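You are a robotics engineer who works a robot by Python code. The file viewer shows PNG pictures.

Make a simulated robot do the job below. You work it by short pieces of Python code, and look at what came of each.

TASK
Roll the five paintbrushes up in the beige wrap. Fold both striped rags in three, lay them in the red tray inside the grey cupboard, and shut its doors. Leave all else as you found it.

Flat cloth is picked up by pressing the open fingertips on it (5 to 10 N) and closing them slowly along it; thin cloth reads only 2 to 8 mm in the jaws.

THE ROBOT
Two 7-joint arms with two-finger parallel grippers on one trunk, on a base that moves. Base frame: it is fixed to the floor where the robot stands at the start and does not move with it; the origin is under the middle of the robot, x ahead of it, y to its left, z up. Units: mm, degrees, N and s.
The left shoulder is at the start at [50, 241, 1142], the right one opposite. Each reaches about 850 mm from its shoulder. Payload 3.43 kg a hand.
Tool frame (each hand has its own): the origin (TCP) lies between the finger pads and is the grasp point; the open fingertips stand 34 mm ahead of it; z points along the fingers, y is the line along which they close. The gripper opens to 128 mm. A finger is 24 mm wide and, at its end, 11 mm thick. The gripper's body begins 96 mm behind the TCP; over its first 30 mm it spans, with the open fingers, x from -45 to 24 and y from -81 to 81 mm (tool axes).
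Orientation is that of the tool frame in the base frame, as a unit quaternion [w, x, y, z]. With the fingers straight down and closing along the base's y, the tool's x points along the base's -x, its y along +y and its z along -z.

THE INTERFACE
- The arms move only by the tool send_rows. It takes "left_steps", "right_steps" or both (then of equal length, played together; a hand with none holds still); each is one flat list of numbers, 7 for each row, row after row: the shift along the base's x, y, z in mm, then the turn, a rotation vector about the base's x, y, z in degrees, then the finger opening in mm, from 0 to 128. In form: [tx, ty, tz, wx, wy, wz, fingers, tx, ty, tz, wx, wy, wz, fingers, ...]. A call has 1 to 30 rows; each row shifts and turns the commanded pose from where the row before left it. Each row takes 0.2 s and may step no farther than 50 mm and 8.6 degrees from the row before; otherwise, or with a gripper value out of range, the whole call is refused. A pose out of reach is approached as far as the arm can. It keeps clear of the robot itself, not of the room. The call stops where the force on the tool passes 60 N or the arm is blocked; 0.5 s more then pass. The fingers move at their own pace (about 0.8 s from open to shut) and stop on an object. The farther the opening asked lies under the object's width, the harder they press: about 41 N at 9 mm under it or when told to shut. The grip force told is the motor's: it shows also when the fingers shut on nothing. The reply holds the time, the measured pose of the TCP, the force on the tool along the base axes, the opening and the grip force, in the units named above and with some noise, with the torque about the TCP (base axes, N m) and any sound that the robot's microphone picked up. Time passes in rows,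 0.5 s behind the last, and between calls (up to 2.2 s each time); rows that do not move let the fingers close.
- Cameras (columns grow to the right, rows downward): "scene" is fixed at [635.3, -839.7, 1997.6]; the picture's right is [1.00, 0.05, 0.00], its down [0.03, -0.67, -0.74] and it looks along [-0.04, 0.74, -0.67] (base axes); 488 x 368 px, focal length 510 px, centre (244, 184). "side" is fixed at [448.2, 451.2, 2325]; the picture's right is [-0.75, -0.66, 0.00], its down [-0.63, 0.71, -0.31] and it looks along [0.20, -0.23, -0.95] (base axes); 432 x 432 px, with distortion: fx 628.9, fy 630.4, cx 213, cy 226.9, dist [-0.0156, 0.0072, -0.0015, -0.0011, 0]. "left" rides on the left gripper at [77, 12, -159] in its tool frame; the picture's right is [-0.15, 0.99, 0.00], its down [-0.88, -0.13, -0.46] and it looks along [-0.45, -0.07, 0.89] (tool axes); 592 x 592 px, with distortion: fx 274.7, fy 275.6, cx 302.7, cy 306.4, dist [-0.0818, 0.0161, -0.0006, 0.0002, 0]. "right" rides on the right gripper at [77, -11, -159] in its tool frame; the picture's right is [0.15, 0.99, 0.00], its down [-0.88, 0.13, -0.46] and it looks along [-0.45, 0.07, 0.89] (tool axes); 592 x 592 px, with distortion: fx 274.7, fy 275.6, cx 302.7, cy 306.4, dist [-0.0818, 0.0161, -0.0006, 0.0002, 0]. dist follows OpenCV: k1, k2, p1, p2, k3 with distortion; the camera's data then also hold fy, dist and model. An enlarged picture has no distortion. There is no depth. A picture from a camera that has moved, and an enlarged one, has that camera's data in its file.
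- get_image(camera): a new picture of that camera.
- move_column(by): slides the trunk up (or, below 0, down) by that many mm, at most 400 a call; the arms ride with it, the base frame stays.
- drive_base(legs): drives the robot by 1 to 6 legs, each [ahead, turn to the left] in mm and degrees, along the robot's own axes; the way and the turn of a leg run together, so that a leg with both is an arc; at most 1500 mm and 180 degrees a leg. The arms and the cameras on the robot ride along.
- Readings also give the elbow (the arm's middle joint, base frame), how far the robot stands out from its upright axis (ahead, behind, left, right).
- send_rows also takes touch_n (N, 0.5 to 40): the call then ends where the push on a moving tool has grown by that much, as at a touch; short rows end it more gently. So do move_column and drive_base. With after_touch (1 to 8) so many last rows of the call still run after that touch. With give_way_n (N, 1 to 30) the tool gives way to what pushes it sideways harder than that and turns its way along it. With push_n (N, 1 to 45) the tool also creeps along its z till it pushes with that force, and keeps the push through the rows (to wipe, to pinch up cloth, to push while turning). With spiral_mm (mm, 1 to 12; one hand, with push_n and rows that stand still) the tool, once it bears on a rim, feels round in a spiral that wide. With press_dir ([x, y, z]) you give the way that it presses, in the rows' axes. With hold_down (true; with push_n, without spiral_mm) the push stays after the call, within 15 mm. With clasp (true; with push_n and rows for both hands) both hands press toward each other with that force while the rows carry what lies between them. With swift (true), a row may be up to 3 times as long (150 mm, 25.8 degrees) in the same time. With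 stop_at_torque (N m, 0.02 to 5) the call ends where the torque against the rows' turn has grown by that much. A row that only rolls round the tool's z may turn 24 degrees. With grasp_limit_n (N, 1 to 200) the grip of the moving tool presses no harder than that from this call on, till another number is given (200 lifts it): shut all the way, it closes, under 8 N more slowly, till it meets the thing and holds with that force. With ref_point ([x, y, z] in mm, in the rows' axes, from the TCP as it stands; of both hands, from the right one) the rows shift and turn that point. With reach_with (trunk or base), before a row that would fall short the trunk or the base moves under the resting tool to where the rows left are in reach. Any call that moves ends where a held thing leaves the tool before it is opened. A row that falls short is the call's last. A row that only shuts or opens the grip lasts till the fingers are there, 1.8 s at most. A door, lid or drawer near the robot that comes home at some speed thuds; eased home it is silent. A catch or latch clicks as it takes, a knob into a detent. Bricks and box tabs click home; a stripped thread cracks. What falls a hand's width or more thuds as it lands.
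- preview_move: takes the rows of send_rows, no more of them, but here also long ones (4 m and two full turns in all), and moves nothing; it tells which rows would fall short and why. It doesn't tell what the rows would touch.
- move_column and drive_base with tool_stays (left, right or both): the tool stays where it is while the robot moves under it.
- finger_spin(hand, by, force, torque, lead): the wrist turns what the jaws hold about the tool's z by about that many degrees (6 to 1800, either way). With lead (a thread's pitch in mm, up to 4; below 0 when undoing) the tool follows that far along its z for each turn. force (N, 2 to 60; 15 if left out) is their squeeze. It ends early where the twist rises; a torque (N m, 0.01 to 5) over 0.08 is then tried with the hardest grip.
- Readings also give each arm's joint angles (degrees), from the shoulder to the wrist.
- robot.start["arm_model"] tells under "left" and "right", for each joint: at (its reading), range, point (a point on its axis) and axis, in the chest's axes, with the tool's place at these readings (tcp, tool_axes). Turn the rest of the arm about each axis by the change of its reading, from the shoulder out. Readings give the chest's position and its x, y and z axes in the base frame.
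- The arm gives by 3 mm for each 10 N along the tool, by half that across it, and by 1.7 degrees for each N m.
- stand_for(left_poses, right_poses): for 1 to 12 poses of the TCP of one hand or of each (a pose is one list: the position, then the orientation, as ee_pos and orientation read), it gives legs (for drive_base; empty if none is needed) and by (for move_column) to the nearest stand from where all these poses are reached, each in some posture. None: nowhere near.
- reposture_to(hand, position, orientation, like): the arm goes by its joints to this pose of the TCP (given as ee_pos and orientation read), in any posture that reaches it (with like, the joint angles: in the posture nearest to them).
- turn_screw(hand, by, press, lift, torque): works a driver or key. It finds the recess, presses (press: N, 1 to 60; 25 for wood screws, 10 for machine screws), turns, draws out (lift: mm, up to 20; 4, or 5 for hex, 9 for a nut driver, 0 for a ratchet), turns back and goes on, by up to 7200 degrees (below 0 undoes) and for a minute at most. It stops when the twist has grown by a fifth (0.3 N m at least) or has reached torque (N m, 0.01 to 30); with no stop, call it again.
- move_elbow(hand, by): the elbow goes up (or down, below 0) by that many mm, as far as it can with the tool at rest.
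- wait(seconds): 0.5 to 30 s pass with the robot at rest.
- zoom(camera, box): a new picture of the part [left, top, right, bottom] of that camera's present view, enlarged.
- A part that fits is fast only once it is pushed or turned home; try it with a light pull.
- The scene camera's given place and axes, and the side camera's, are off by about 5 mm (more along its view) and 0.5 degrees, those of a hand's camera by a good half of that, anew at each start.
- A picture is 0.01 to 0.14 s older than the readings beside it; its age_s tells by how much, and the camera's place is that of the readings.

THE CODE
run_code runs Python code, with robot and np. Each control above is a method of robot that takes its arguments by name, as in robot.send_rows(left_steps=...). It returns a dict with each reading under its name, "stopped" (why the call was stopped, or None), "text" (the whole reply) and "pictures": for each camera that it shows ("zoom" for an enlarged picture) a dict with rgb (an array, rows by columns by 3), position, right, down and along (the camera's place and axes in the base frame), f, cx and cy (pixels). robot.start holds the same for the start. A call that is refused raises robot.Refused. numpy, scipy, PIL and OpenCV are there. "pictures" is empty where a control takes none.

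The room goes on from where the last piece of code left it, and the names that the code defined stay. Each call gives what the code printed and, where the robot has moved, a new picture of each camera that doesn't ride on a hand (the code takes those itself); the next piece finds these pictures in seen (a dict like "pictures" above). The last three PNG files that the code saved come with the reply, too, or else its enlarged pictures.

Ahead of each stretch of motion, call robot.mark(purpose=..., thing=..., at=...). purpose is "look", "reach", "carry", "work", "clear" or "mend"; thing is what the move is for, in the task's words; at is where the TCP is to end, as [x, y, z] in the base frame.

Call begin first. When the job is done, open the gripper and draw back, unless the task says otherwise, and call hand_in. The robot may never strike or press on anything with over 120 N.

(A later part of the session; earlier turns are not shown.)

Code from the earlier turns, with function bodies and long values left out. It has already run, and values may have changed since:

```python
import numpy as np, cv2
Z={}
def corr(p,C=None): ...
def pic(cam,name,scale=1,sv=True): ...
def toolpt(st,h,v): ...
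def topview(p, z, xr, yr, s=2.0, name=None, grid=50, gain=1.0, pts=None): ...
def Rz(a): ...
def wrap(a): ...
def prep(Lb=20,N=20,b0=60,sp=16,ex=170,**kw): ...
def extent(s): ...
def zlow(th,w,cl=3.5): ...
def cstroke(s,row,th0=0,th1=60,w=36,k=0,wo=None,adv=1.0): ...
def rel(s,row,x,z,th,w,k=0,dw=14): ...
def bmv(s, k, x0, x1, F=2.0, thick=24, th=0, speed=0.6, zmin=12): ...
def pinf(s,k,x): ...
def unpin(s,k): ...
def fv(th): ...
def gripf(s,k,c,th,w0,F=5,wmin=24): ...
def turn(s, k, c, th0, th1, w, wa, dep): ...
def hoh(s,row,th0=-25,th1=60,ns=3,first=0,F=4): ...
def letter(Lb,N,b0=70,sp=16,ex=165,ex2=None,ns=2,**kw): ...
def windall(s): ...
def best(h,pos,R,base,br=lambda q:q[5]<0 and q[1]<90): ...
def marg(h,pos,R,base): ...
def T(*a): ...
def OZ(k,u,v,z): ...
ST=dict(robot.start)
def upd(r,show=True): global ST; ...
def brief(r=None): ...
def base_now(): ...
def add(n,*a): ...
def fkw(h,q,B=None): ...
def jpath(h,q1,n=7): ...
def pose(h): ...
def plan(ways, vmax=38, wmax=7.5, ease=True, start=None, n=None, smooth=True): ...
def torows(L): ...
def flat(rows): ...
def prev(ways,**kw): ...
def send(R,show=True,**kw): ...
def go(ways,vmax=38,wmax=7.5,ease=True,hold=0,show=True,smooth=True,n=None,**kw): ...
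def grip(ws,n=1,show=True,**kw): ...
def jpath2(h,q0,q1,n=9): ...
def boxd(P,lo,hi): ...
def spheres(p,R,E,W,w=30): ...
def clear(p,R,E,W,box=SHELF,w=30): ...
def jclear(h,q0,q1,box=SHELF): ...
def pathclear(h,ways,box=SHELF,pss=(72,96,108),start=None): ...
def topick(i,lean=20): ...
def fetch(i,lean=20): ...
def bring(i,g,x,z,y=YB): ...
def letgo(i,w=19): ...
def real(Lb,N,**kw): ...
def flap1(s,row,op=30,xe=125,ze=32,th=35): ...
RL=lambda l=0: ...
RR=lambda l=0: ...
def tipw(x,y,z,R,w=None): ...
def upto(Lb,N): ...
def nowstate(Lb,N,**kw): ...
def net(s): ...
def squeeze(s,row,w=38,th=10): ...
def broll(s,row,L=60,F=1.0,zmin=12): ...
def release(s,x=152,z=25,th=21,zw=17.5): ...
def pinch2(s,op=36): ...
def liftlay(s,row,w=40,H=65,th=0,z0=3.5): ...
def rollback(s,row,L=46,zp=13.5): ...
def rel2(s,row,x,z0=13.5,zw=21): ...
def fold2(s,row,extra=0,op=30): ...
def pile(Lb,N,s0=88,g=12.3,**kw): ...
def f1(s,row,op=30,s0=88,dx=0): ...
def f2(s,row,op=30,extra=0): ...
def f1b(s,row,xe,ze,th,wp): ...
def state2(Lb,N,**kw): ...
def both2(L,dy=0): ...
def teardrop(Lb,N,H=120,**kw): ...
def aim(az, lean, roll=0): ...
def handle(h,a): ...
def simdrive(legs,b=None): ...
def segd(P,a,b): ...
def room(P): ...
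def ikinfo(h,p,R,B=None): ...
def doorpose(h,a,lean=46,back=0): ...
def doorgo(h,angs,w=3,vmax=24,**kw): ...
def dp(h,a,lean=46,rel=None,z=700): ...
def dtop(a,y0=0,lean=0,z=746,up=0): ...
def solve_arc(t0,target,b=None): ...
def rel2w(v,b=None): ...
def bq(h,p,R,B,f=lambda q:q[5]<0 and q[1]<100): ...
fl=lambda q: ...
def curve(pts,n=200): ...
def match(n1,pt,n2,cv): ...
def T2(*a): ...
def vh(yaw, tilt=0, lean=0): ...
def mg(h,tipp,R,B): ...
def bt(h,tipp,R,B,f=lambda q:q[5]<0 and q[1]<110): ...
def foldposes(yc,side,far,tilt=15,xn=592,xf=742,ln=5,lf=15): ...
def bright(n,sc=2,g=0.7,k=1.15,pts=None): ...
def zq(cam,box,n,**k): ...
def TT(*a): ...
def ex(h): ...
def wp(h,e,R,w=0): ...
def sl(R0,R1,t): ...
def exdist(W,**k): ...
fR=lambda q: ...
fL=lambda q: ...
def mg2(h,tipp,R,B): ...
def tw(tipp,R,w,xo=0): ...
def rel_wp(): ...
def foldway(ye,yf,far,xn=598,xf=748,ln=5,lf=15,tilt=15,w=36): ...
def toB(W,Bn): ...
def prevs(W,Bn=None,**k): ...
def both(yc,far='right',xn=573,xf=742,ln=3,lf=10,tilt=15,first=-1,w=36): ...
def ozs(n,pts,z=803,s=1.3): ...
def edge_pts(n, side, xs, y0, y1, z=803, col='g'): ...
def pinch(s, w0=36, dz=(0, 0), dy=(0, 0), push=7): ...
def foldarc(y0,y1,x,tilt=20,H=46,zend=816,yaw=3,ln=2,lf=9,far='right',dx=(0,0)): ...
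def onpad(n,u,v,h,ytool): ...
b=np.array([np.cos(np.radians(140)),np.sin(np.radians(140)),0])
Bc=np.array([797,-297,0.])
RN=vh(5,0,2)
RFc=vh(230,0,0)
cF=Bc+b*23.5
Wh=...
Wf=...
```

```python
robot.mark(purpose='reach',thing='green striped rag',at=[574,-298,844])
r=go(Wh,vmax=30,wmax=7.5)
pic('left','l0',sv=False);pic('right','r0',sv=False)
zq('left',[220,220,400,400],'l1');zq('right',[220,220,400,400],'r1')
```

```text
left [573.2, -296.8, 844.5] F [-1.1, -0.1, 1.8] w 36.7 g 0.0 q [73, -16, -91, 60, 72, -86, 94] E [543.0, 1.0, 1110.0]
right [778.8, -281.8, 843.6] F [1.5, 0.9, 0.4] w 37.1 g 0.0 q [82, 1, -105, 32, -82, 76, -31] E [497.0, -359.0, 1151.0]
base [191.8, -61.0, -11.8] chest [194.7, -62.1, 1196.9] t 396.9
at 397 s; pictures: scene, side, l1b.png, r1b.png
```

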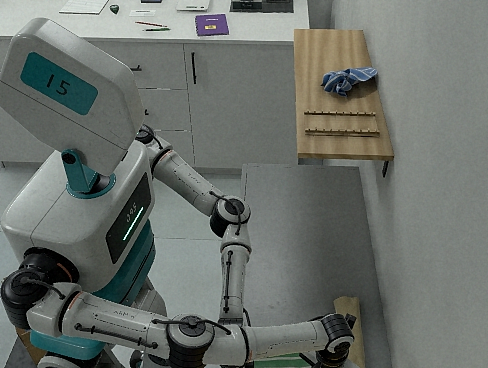

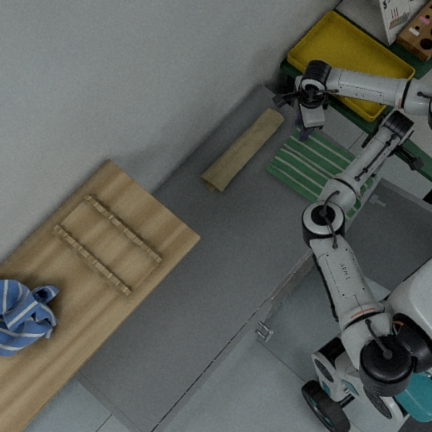

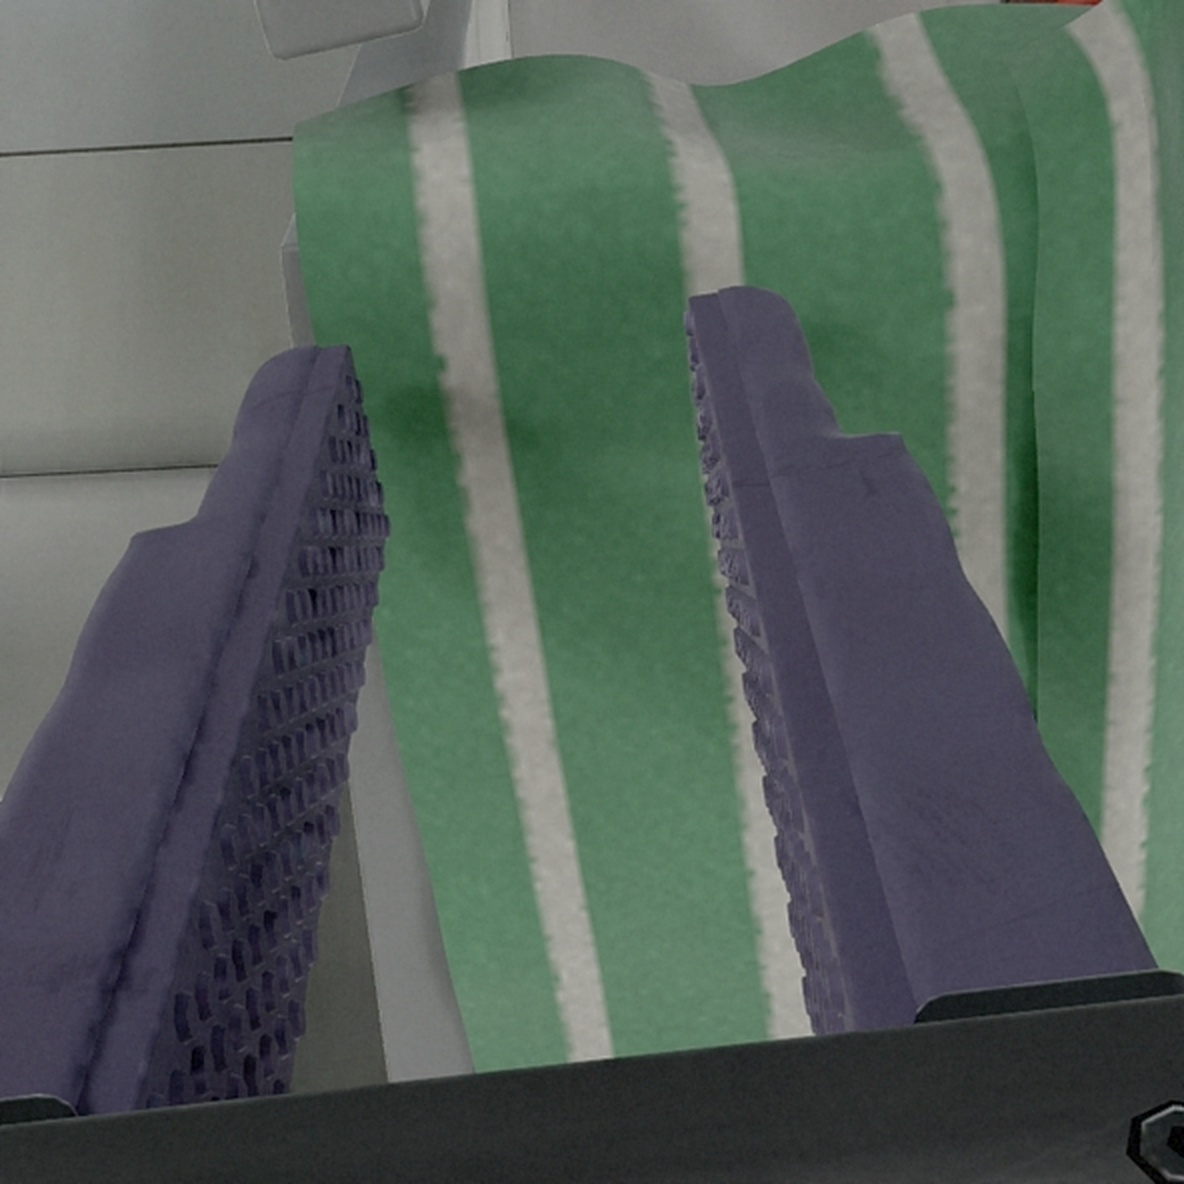

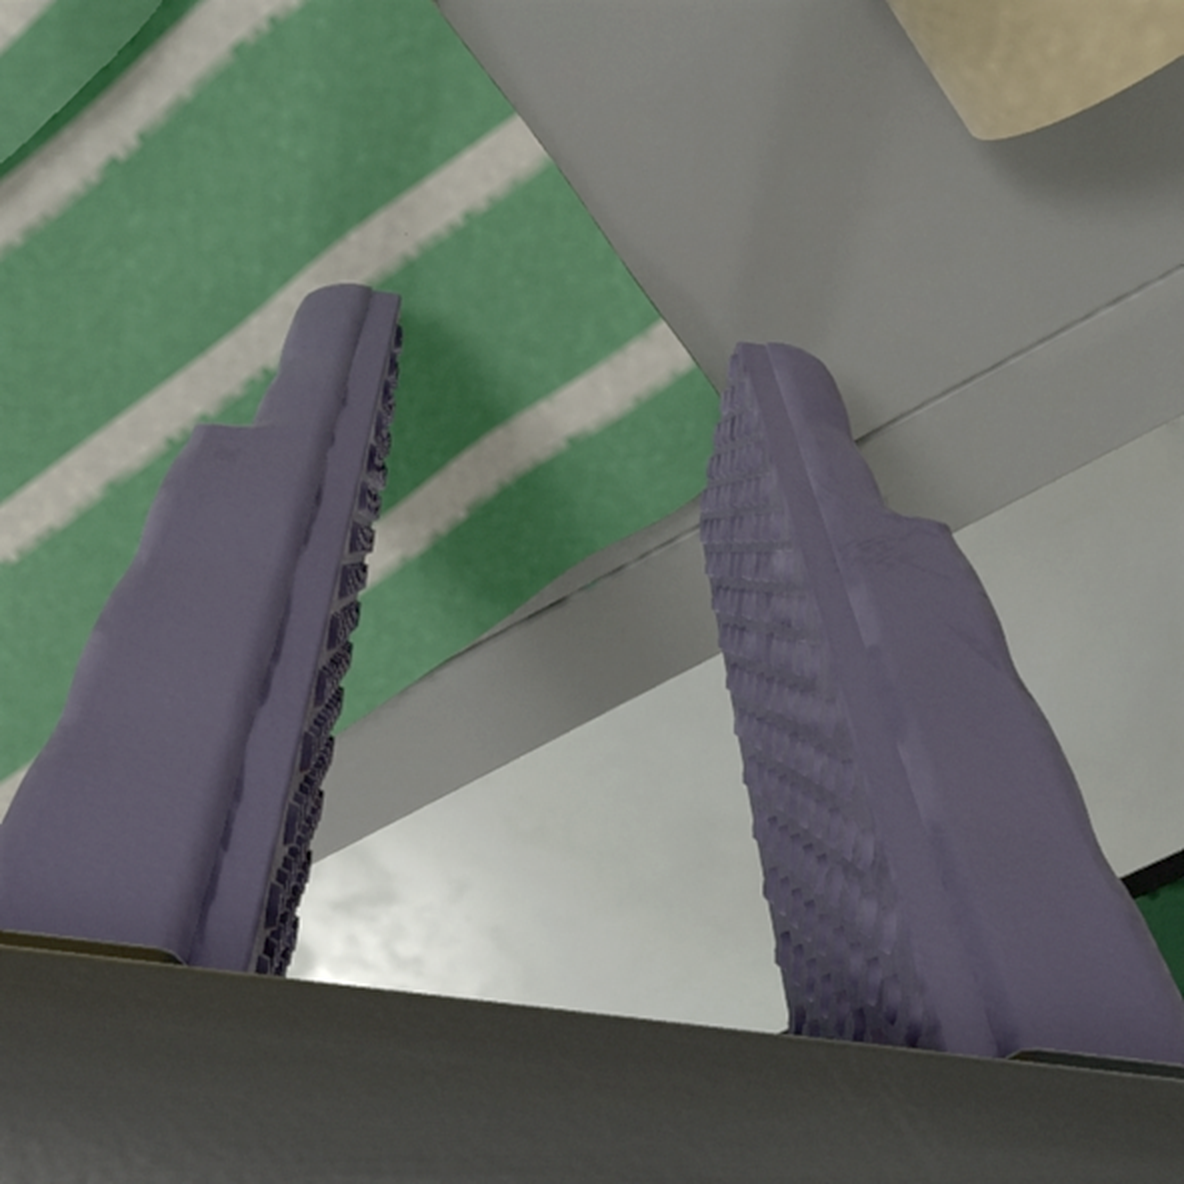

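```python
print(Z['l1']['rgb'].shape)
sc=1184/Z['l1']['rgb'].shape[1]
for u,v in [(295,130),(298,240),(315,340),(385,680),(430,880),(472,1070)]:
    print('L edge',OZ('l1',u/sc,v/sc,803))
for u,v in [(440,5),(550,160),(715,385),(700,495),(590,555),(480,640),(340,735)]:
    print('R edge',OZ('r1',u/sc,v/sc,803))
for h in ['left','right']:
    for v in [(0,18,34),(0,-18,34)]: print(h,v,toolpt(ST,h,v))
```

```text
(592, 592, 3)
L edge [ 540.5 -321.8  803. ]
L edge [ 553.1 -323.   803. ]
L edge [ 565.3 -322.5  803. ]
L edge [ 612.9 -319.   803. ]
L edge [ 646.1 -316.   803. ]
L edge [ 682.3 -312.9  803. ]
R edge [ 792.  -236.6  803. ]
R edge [ 793.4 -257.1  803. ]
R edge [ 796.1 -290.3  803. ]
R edge [ 787.6 -301.9  803. ]
R edge [ 771.9 -302.   803. ]
R edge [ 753.6 -305.1  803. ]
R edge [ 730.2 -307.5  803. ]
left (0, 18, 34) [ 572.7 -278.8  810.5]
left (0, -18, 34) [ 575.9 -314.7  810.5]
right (0, 18, 34) [ 792.6 -293.3  809.6]
right (0, -18, 34) [ 765.  -270.3  809.6]
at 397 s; pictures: none, as the robot has not moved
```

```python
def pinch2(dirs,w0,pre=None,push=7,show=True):
    # dirs: hand -> unit vector from the outer finger toward the inner one (inner finger stays still)
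    if pre: send({h:[list(pre[h])+[0,0,0,w0[h]]] for h in dirs},show=False)
    R={}
    for h,d in dirs.items():
        d=np.array(d,float); rows=[[0,0,0,0,0,0,w0[h]]]*2; pw=w0[h]
        for w in [w0[h]*f for f in (0.86,0.72,0.58,0.44,0.3,0.14,0,0)]:
            ww=max(w,2); s=d*(pw-ww)/2; rows.append([s[0],s[1],0,0,0,0,w]); pw=ww
        R[h]=rows
    return send(R,show,push_n=push,press_dir=[0,0,-1])
robot.mark(purpose='reach',thing='green striped rag',at=[572,-281,836])
r=pinch2({'left':[-0.087,0.996,0],'right':b},{'left':36,'right':37},pre={'left':[0,-1,-6],'right':[-0.3,-2.5,-5]})
pic('left','l0',sv=False);pic('right','r0',sv=False)
zq('left',[200,200,420,420],'l1',sc=1.5);zq('right',[200,200,420,420],'r1',sc=1.5)
```

```text
left [571.5, -282.0, 835.7] F [-1.4, -1.3, 6.8] w 2.0 g 41.2 q [72, -13, -91, 66, 70, -85, 96] E [551.0, 19.0, 1102.0]
right [766.0, -273.4, 836.2] F [3.4, -2.7, 5.4] w 2.0 g 41.2 q [83, 4, -106, 40, -83, 74, -25] E [495.0, -373.0, 1152.0]
base [191.8, -61.0, -11.8] chest [194.1, -62.0, 1196.8] t 399.9
at 400 s; pictures: scene, side, l1b.png, r1b.png
```

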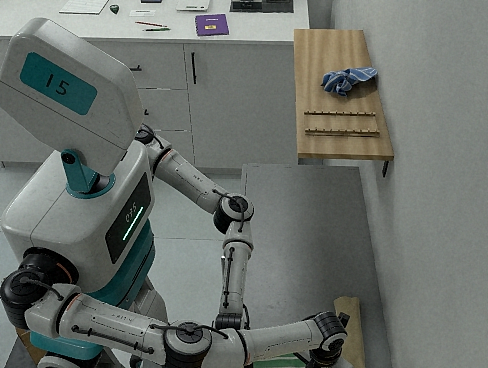

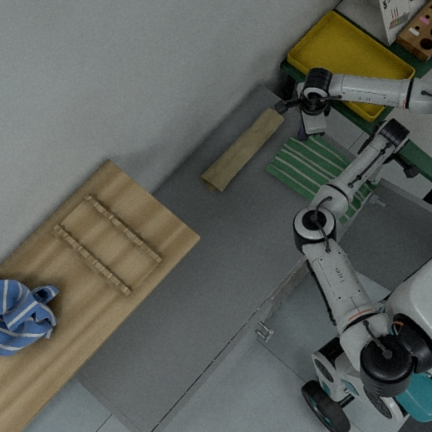

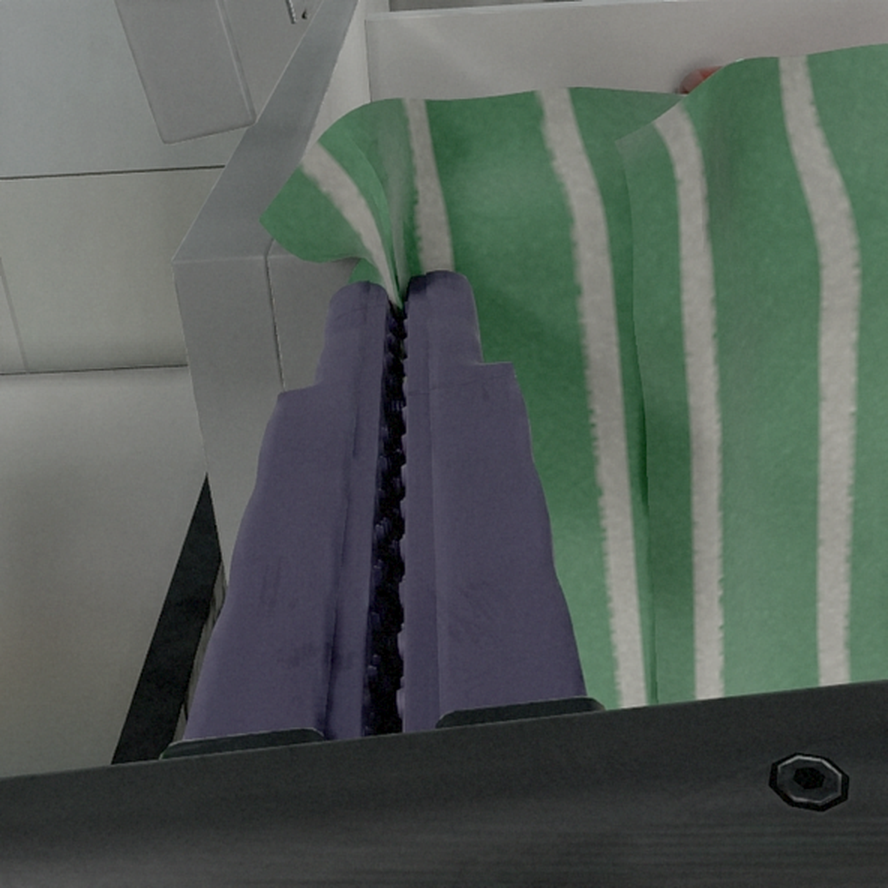

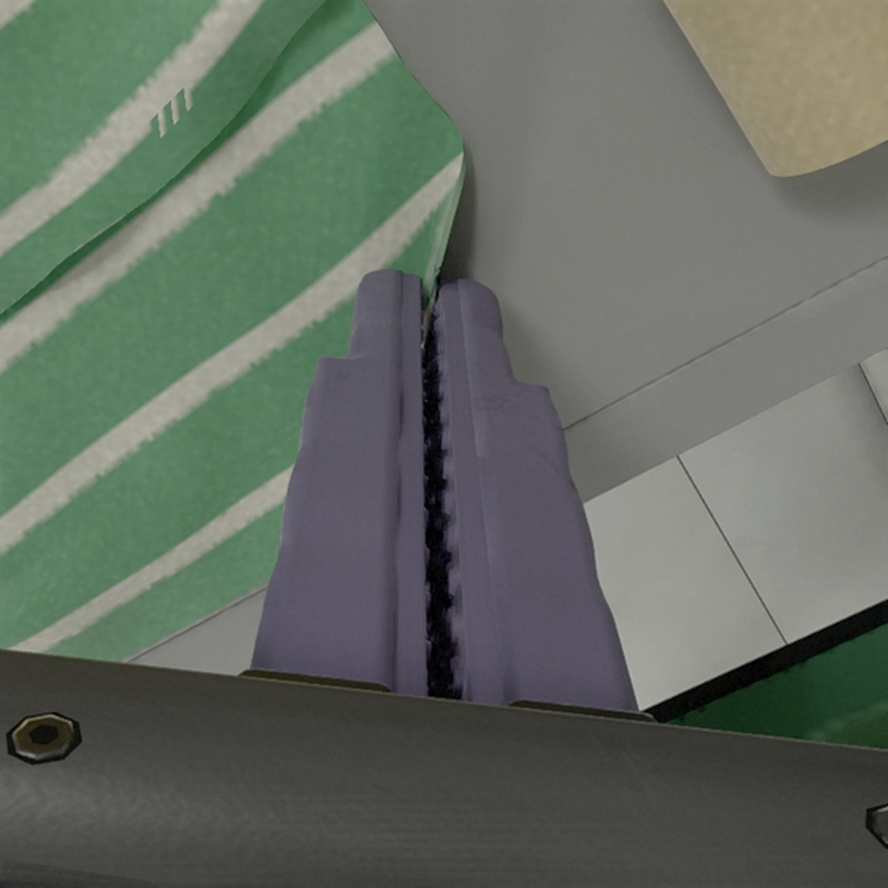

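```python
robot.mark(purpose='work',thing='green striped rag',at=[566,-197,850])
W={h:Wf[h][1:] for h in Wf}
r=go(W,vmax=22,wmax=7.5)
pic('left','l0',sv=False);pic('right','r0',sv=False)
zq('left',[170,170,450,450],'l1',sc=1.5);zq('right',[170,170,450,450],'r1',sc=1.5);zq('side',[250,90,400,240],'s1')
```

```text
left [566.1, -195.2, 847.4] F [-2.3, -0.1, 1.0] w 2.0 g 40.9 q [67, 17, -88, 103, 63, -73, 103] E [580.0, 176.0, 1077.0]
right [756.6, -172.2, 848.2] F [0.7, -1.9, 1.0] w 2.0 g 40.3 q [83, -17, -112, 27, -86, 81, 74] E [498.0, -260.0, 1152.0]
base [191.8, -61.0, -11.8] chest [194.7, -62.0, 1196.8] t 403.0
at 403 s; pictures: scene, side, l1b.png, r1b.png, s1b.png
```

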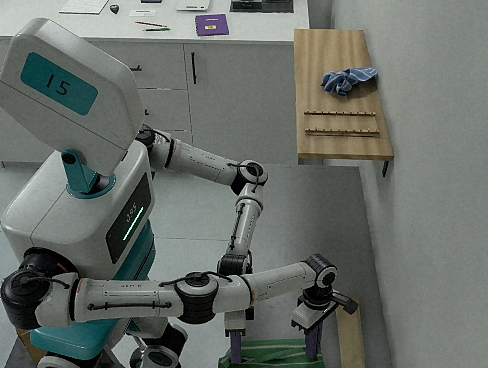

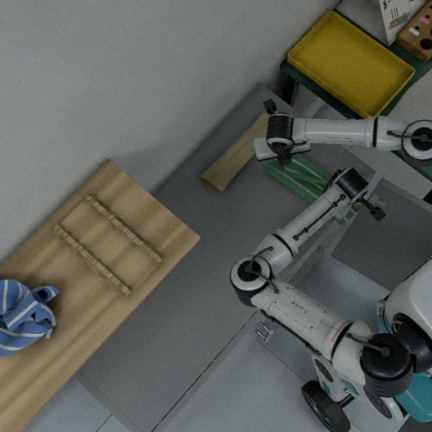

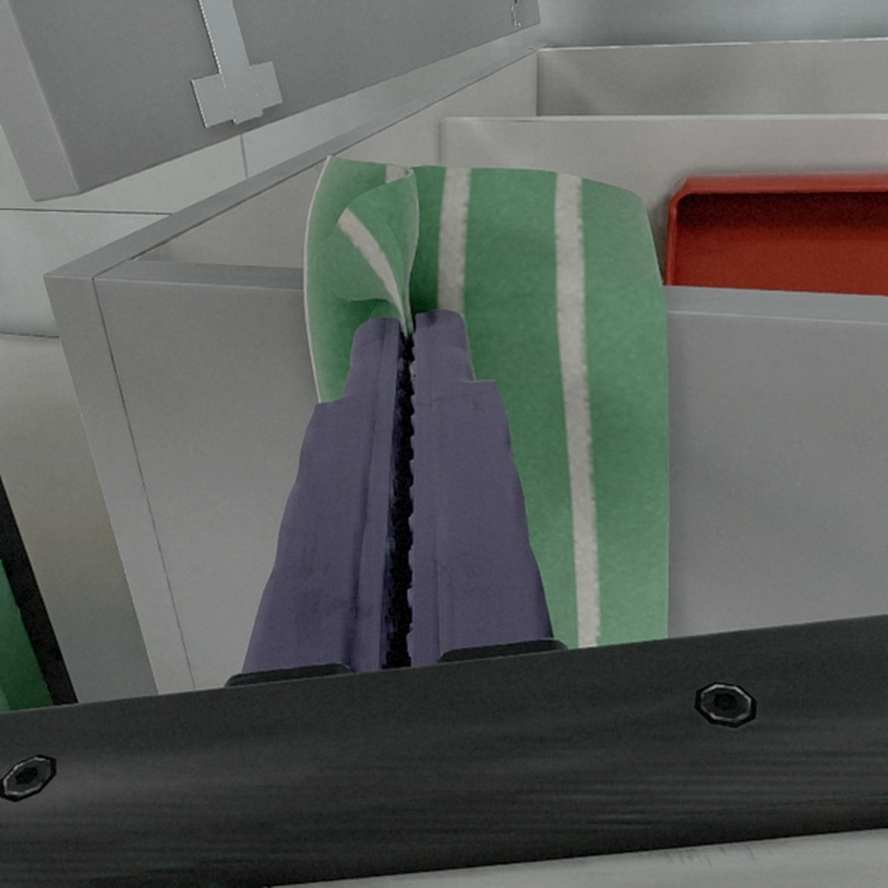

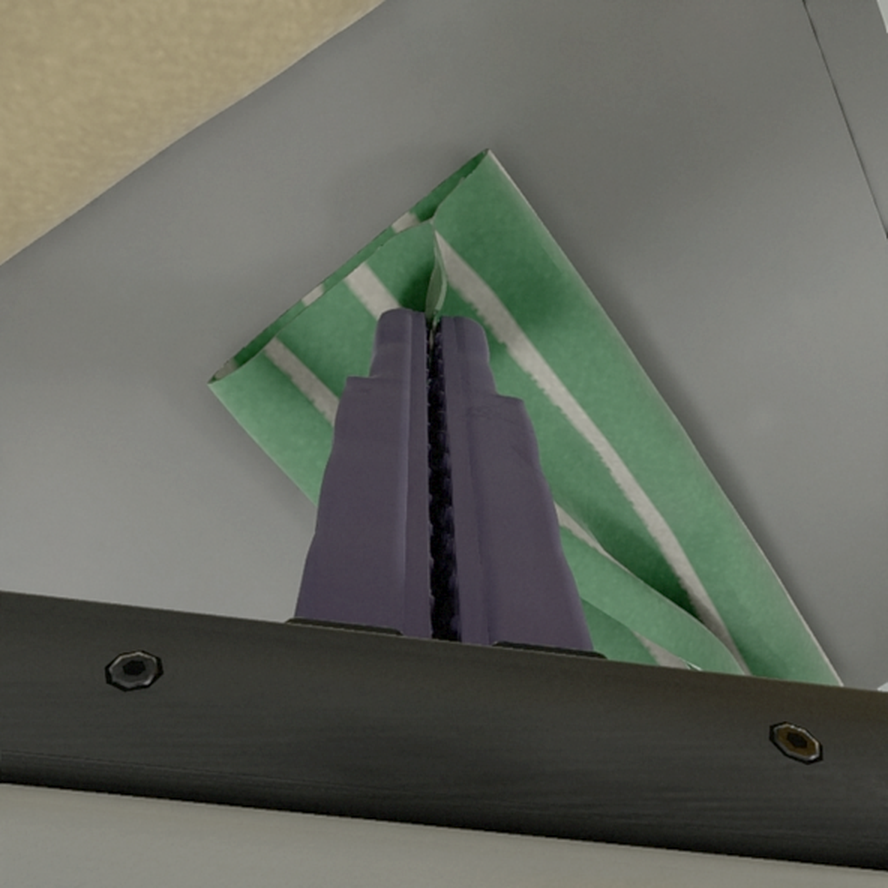

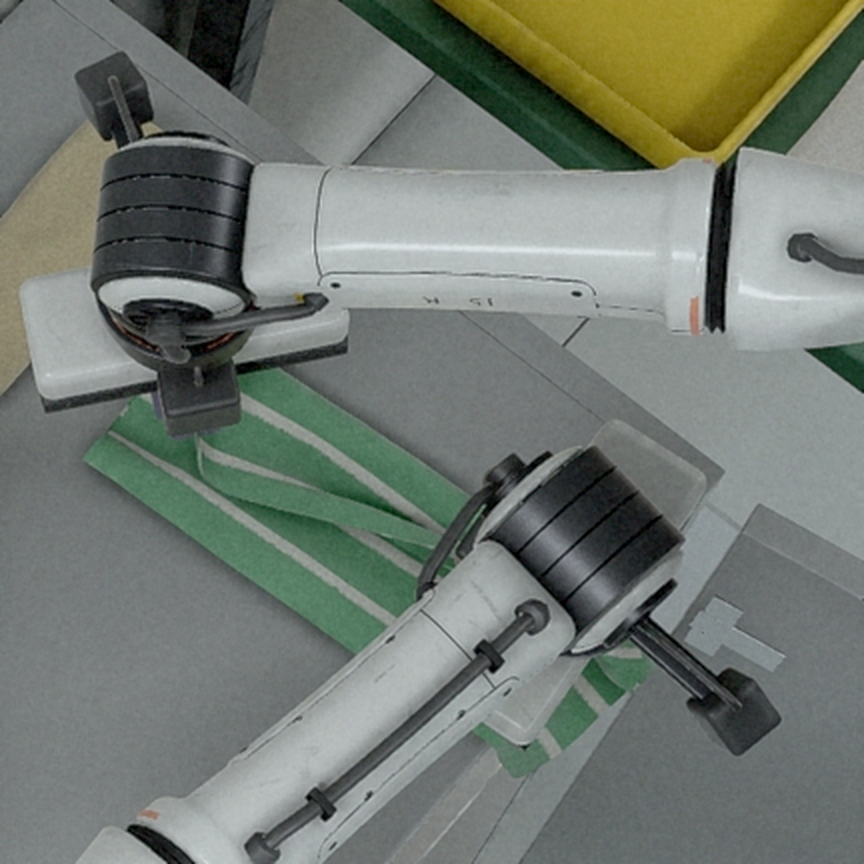

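```python
zq('left',[250,205,350,305],'l2',sc=1.5)
zq('scene',[200,290,350,368],'c1',sc=2)
zq('side',[325,185,375,235],'s2',sc=2)
for u,v in [(330,157),(305,280),(412,172),(338,215),(330,290),(640,195),(668,300),(668,620)]:
    print((u,v),OZ('l1',u/1.5,v/1.5,806),OZ('l1',u/1.5,v/1.5,816))
for u,v in [(488,150),(210,382),(435,225),(840,680),(320,500),(600,545),(700,610),(600,610)]:
    print('R',(u,v),OZ('r1',u/1.5,v/1.5,806))
```

```text
(330, 157) [ 519.5 -227.   806. ] [ 517.5 -222.6  816. ]
(305, 280) [ 550.  -237.4  806. ] [ 546.4 -232.5  816. ]
(412, 172) [ 522.7 -207.   806. ] [ 520.6 -203.7  816. ]
(338, 215) [ 533.1 -226.5  806. ] [ 530.4 -222.1  816. ]
(330, 290) [ 552.3 -230.8  806. ] [ 548.6 -226.2  816. ]
(640, 195) [ 527.  -155.8  806. ] [ 524.6 -155.2  816. ]
(668, 300) [ 550.3 -148.   806. ] [ 546.6 -147.8  816. ]
(668, 620) [ 642.7 -140.   806. ] [ 634.1 -140.2  816. ]
R (488, 150) [ 790.4 -219.5  806. ]
R (210, 382) [ 780.9 -131.5  806. ]
R (435, 225) [ 782.4 -199.4  806. ]
R (840, 680) [ 581.5 -237.5  806. ]
R (320, 500) [ 738.  -135.4  806. ]
R (600, 545) [ 677.9 -193.   806. ]
R (700, 610) [ 637.9 -208.8  806. ]
R (600, 610) [ 658.1 -182.8  806. ]
at 403 s; pictures: l2b.png, c1b.png, s2b.png
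```

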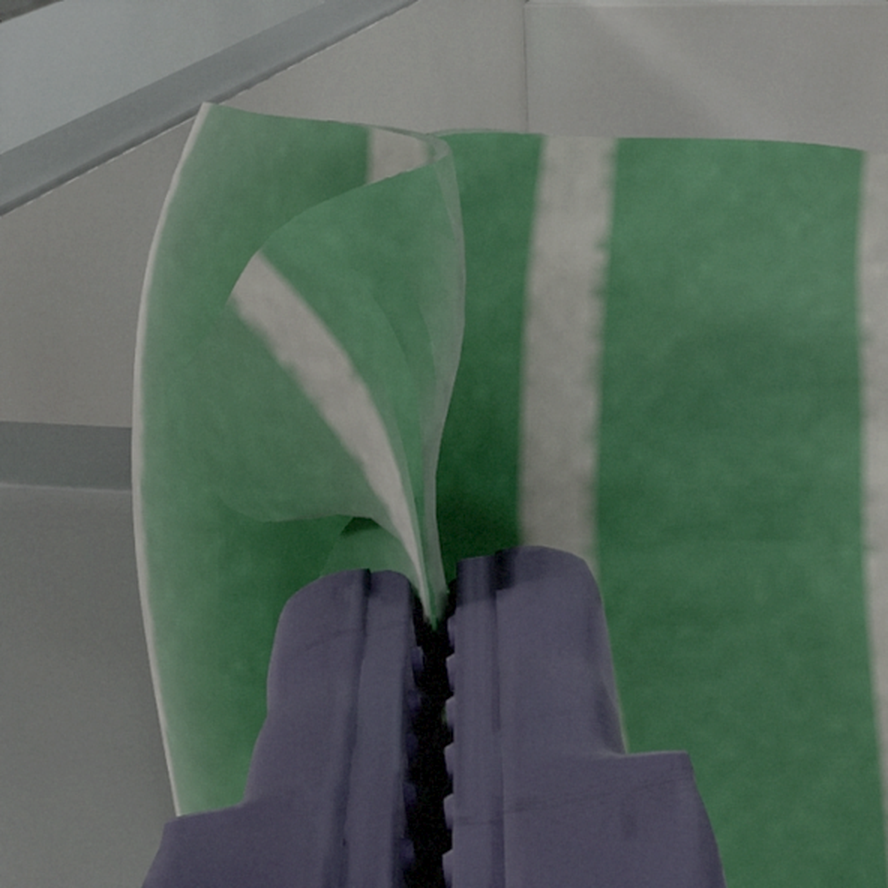

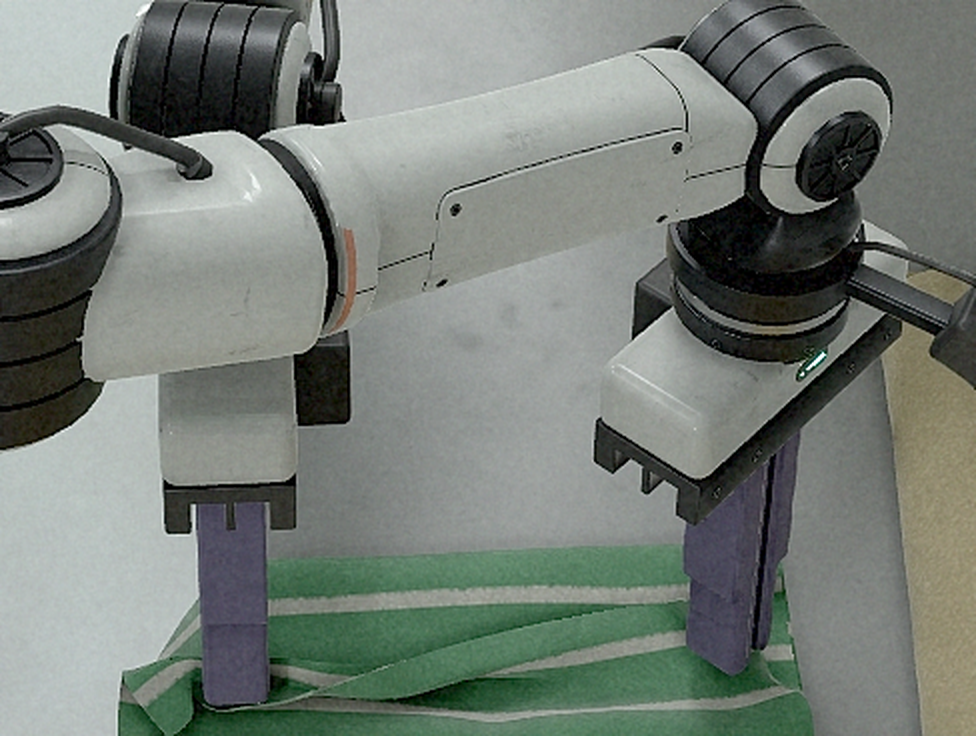

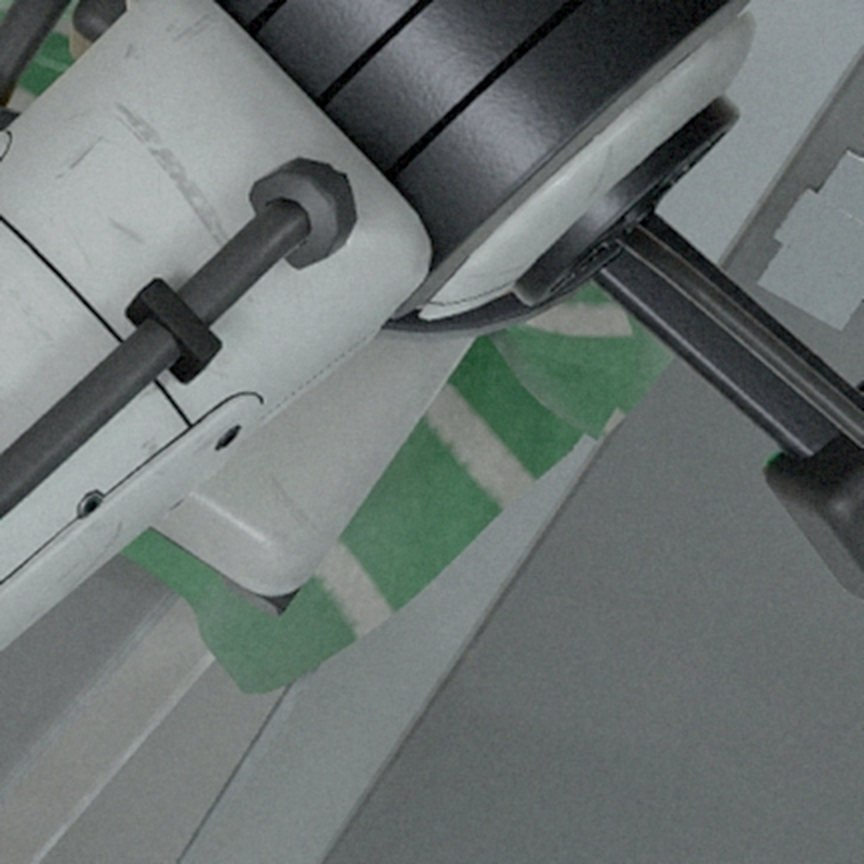

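```python
robot.mark(purpose='reach',thing='green striped rag',at=[545,-212,866])
W={'left':[tw((566,-208,817),vh(5,17,2),22),tw((558,-212,828),vh(5,6,3),36),tw((545,-214,832),vh(5,-4,4),40)]}
print(prevs(W))
r=go(W,vmax=10,wmax=5)
pic('left','l0',sv=False)
zq('left',[225,215,385,375],'l2',sc=1.5)
zq('scene',[200,290,350,368],'c1',sc=2)
zq('side',[315,175,385,245],'s2',sc=2)
```

```text
preview 5 rows: left hand would fall short: row 3, 4, 5 (row 3: the arm would meet the other arm; short by 4.0 mm and 3.0 degrees)
left [557.6, -206.2, 860.5] F [-2.1, 1.3, 0.0] w 37.1 g 0.1 q [71, 7, -89, 97, 66, -84, 106] E [584.0, 123.0, 1096.0]
right [756.9, -172.3, 848.4] F [0.3, -1.5, 0.6] w 2.0 g 40.8 q [83, -17, -112, 27, -86, 81, 74] E [498.0, -260.0, 1152.0]
base [191.8, -61.0, -11.8] chest [194.8, -62.0, 1196.7] t 404.4
at 404 s; pictures: scene, side, l2b.png, c1b.png, s2b.png
```

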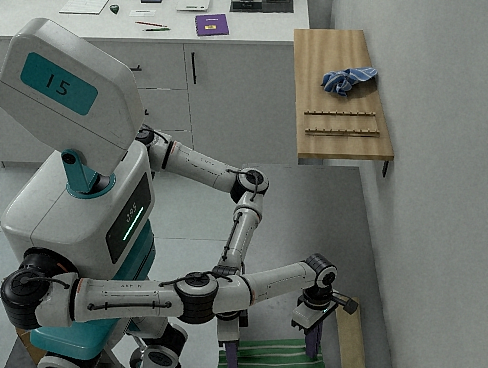

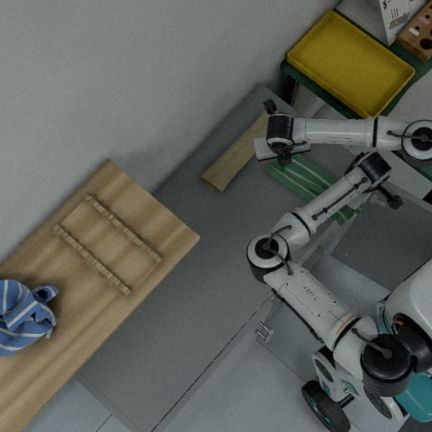

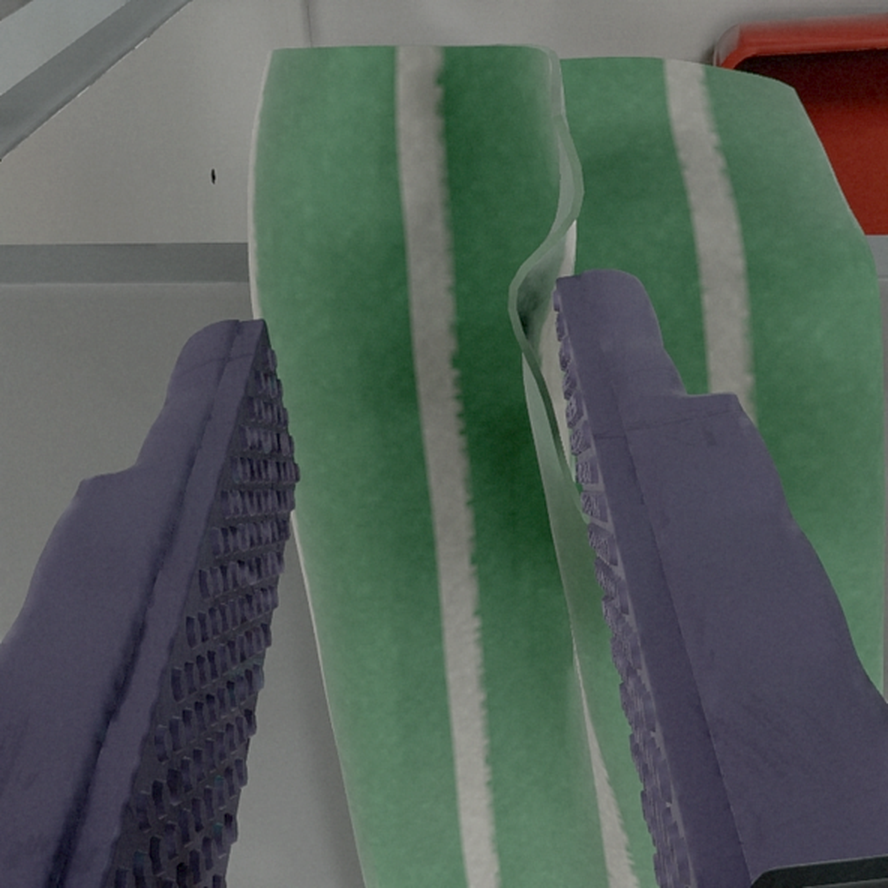

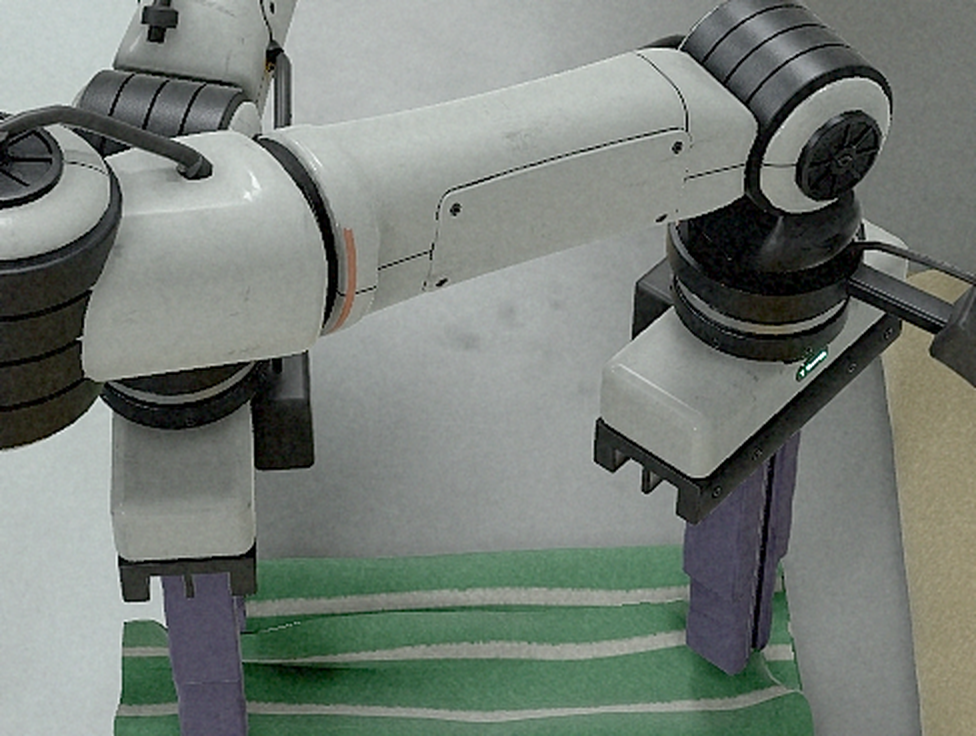

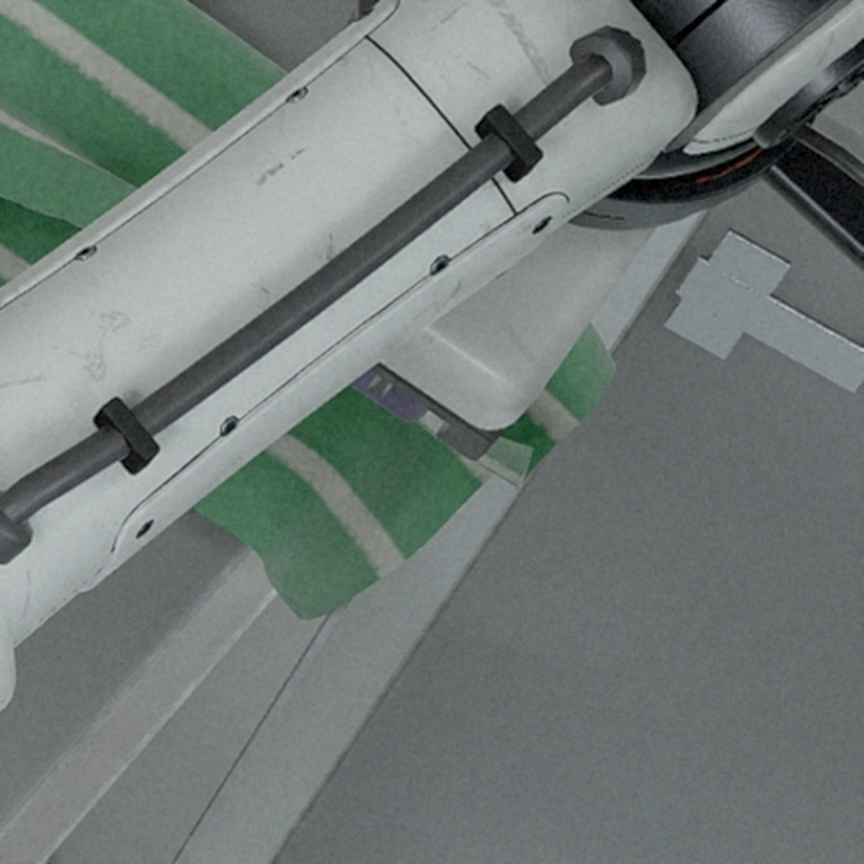

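```python
robot.mark(purpose='work',thing='green striped rag',at=[561,-122,866])
W={'left':[tw((559,-194,820),vh(5,5,2),37),tw((560,-170,815),vh(5,2,2),37),tw((561,-140,814),vh(5,0,2),37),tw((561,-122,832),vh(5,0,2),37)]}
print(prevs(W))
r=go(W,vmax=14,wmax=5)
pic('left','l0',sv=False)
zq('left',[170,200,370,400],'l2',sc=1.5)
zq('scene',[200,290,350,368],'c1',sc=2)
zq('side',[250,110,390,250],'s2',sc=2)
```

```text
preview 4 rows: every row is in reach
left [560.1, -122.0, 865.5] F [-1.3, 0.3, 0.2] w 37.1 g 0.1 q [73, 18, -90, 107, 71, -90, 106] E [591.0, 178.0, 1107.0]
right [757.0, -172.5, 848.4] F [1.3, -1.5, 0.6] w 2.0 g 40.7 q [83, -17, -112, 26, -86, 81, 74] E [498.0, -259.0, 1151.0]
base [191.8, -61.0, -11.8] chest [194.8, -62.1, 1196.1] t 406.4
at 406 s; pictures: scene, side, l2b.png, c1b.png, s2b.png
```

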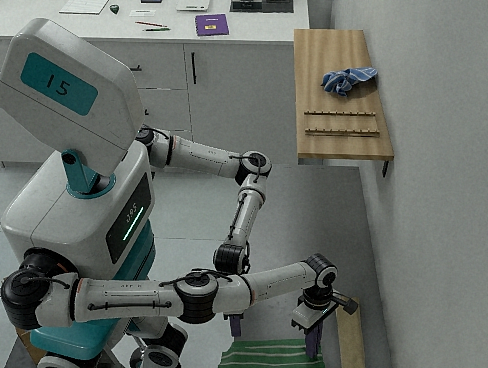

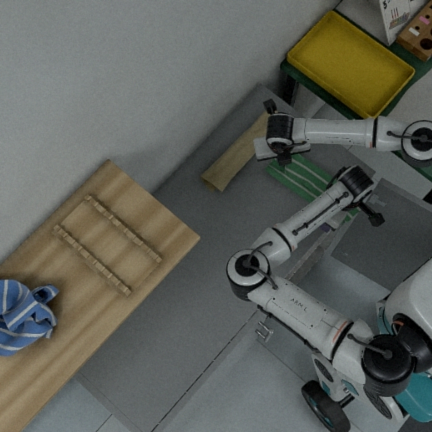

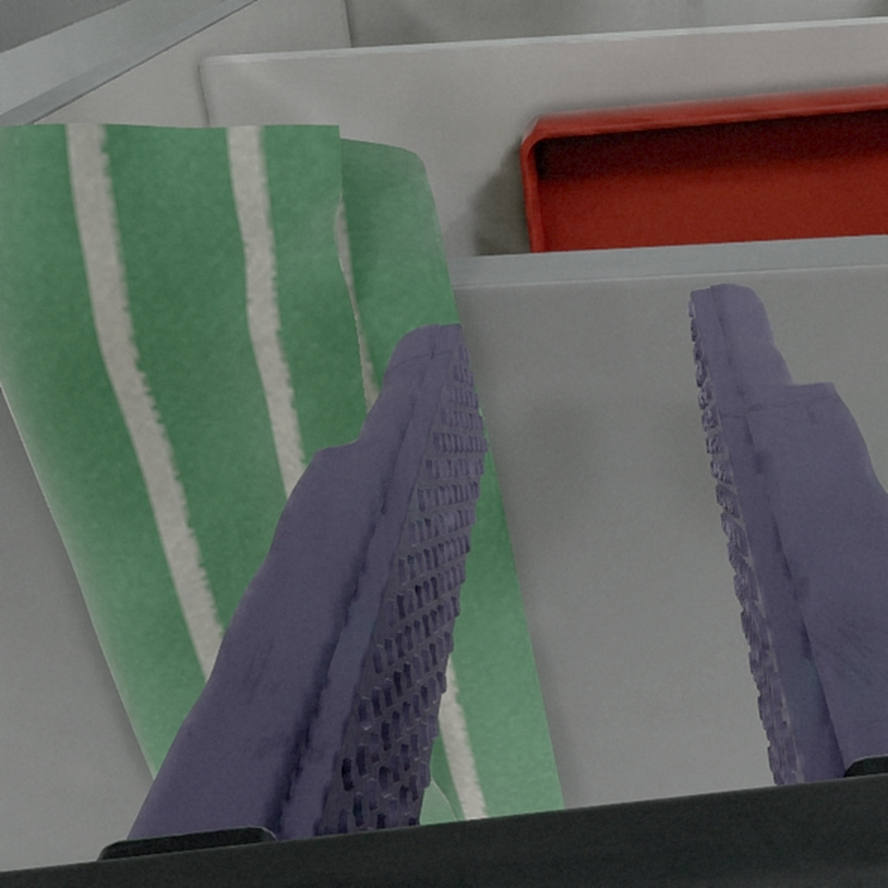

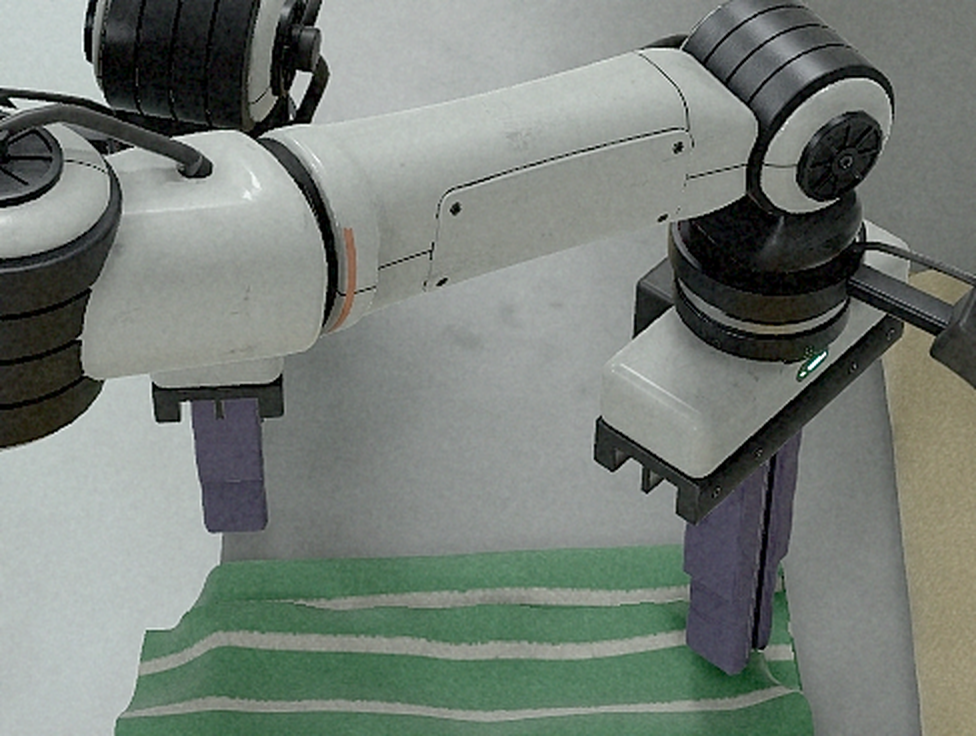

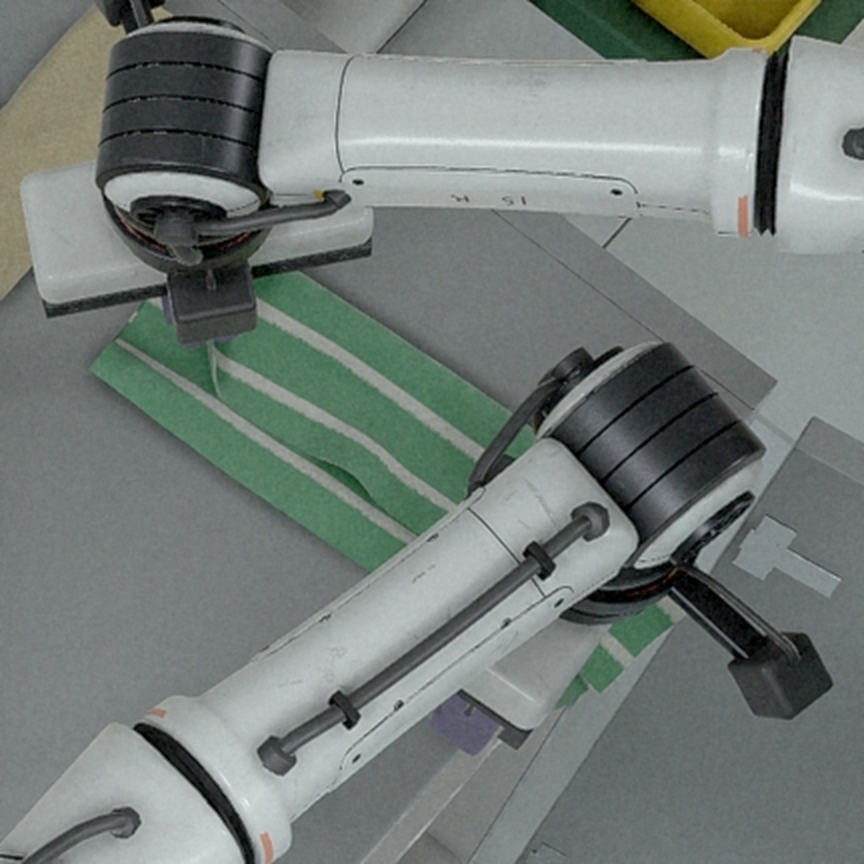

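```python
print(pose('right') if True else '')
print(toolpt(ST,'right',(0,0,34)))
robot.mark(purpose='clear',thing='green striped rag',at=[786,-125,880])
W={'right':[tw((756,-181,817),vh(140,14,0),20),tw((757,-180,821),vh(140,7,0),32),tw((768,-166,817),vh(140,2,0),32),tw((783,-143,815),vh(143,0,2),32),tw((786,-126,846),vh(150,0,4),32)]}
print(prevs(W))
r=go(W,vmax=10,wmax=4)
pic('right','r0',sv=True)
zq('scene',[200,290,350,368],'c1',sc=2)
zq('side',[250,110,390,250],'s2',sc=2)
```

```text
(array([ 757. , -172.5,  848.4]), array([[ 0.8, -0.6,  0. ],
       [-0.6, -0.7, -0.2],
       [ 0.1,  0.2, -1. ]]))
[ 757.2 -179.6  815.2]
preview 5 rows: right hand would fall short: row 4 (row 4: the arm would meet the robot's body; short by 26.0 mm and 6.0 degrees)
left [560.1, -122.2, 865.5] F [-1.0, 0.8, -0.5] w 37.1 g 0.0 q [73, 18, -90, 107, 71, -90, 106] E [591.0, 178.0, 1107.0]
right [777.6, -152.0, 847.3] F [1.1, -0.7, 0.9] w 32.0 g 0.1 q [81, -17, -105, 20, -81, 76, 63] E [497.0, -261.0, 1144.0]
base [191.8, -61.1, -11.8] chest [194.8, -62.0, 1196.1] t 408.3
at 408 s; pictures: scene, side, r0.png, c1b.png, s2b.png
```

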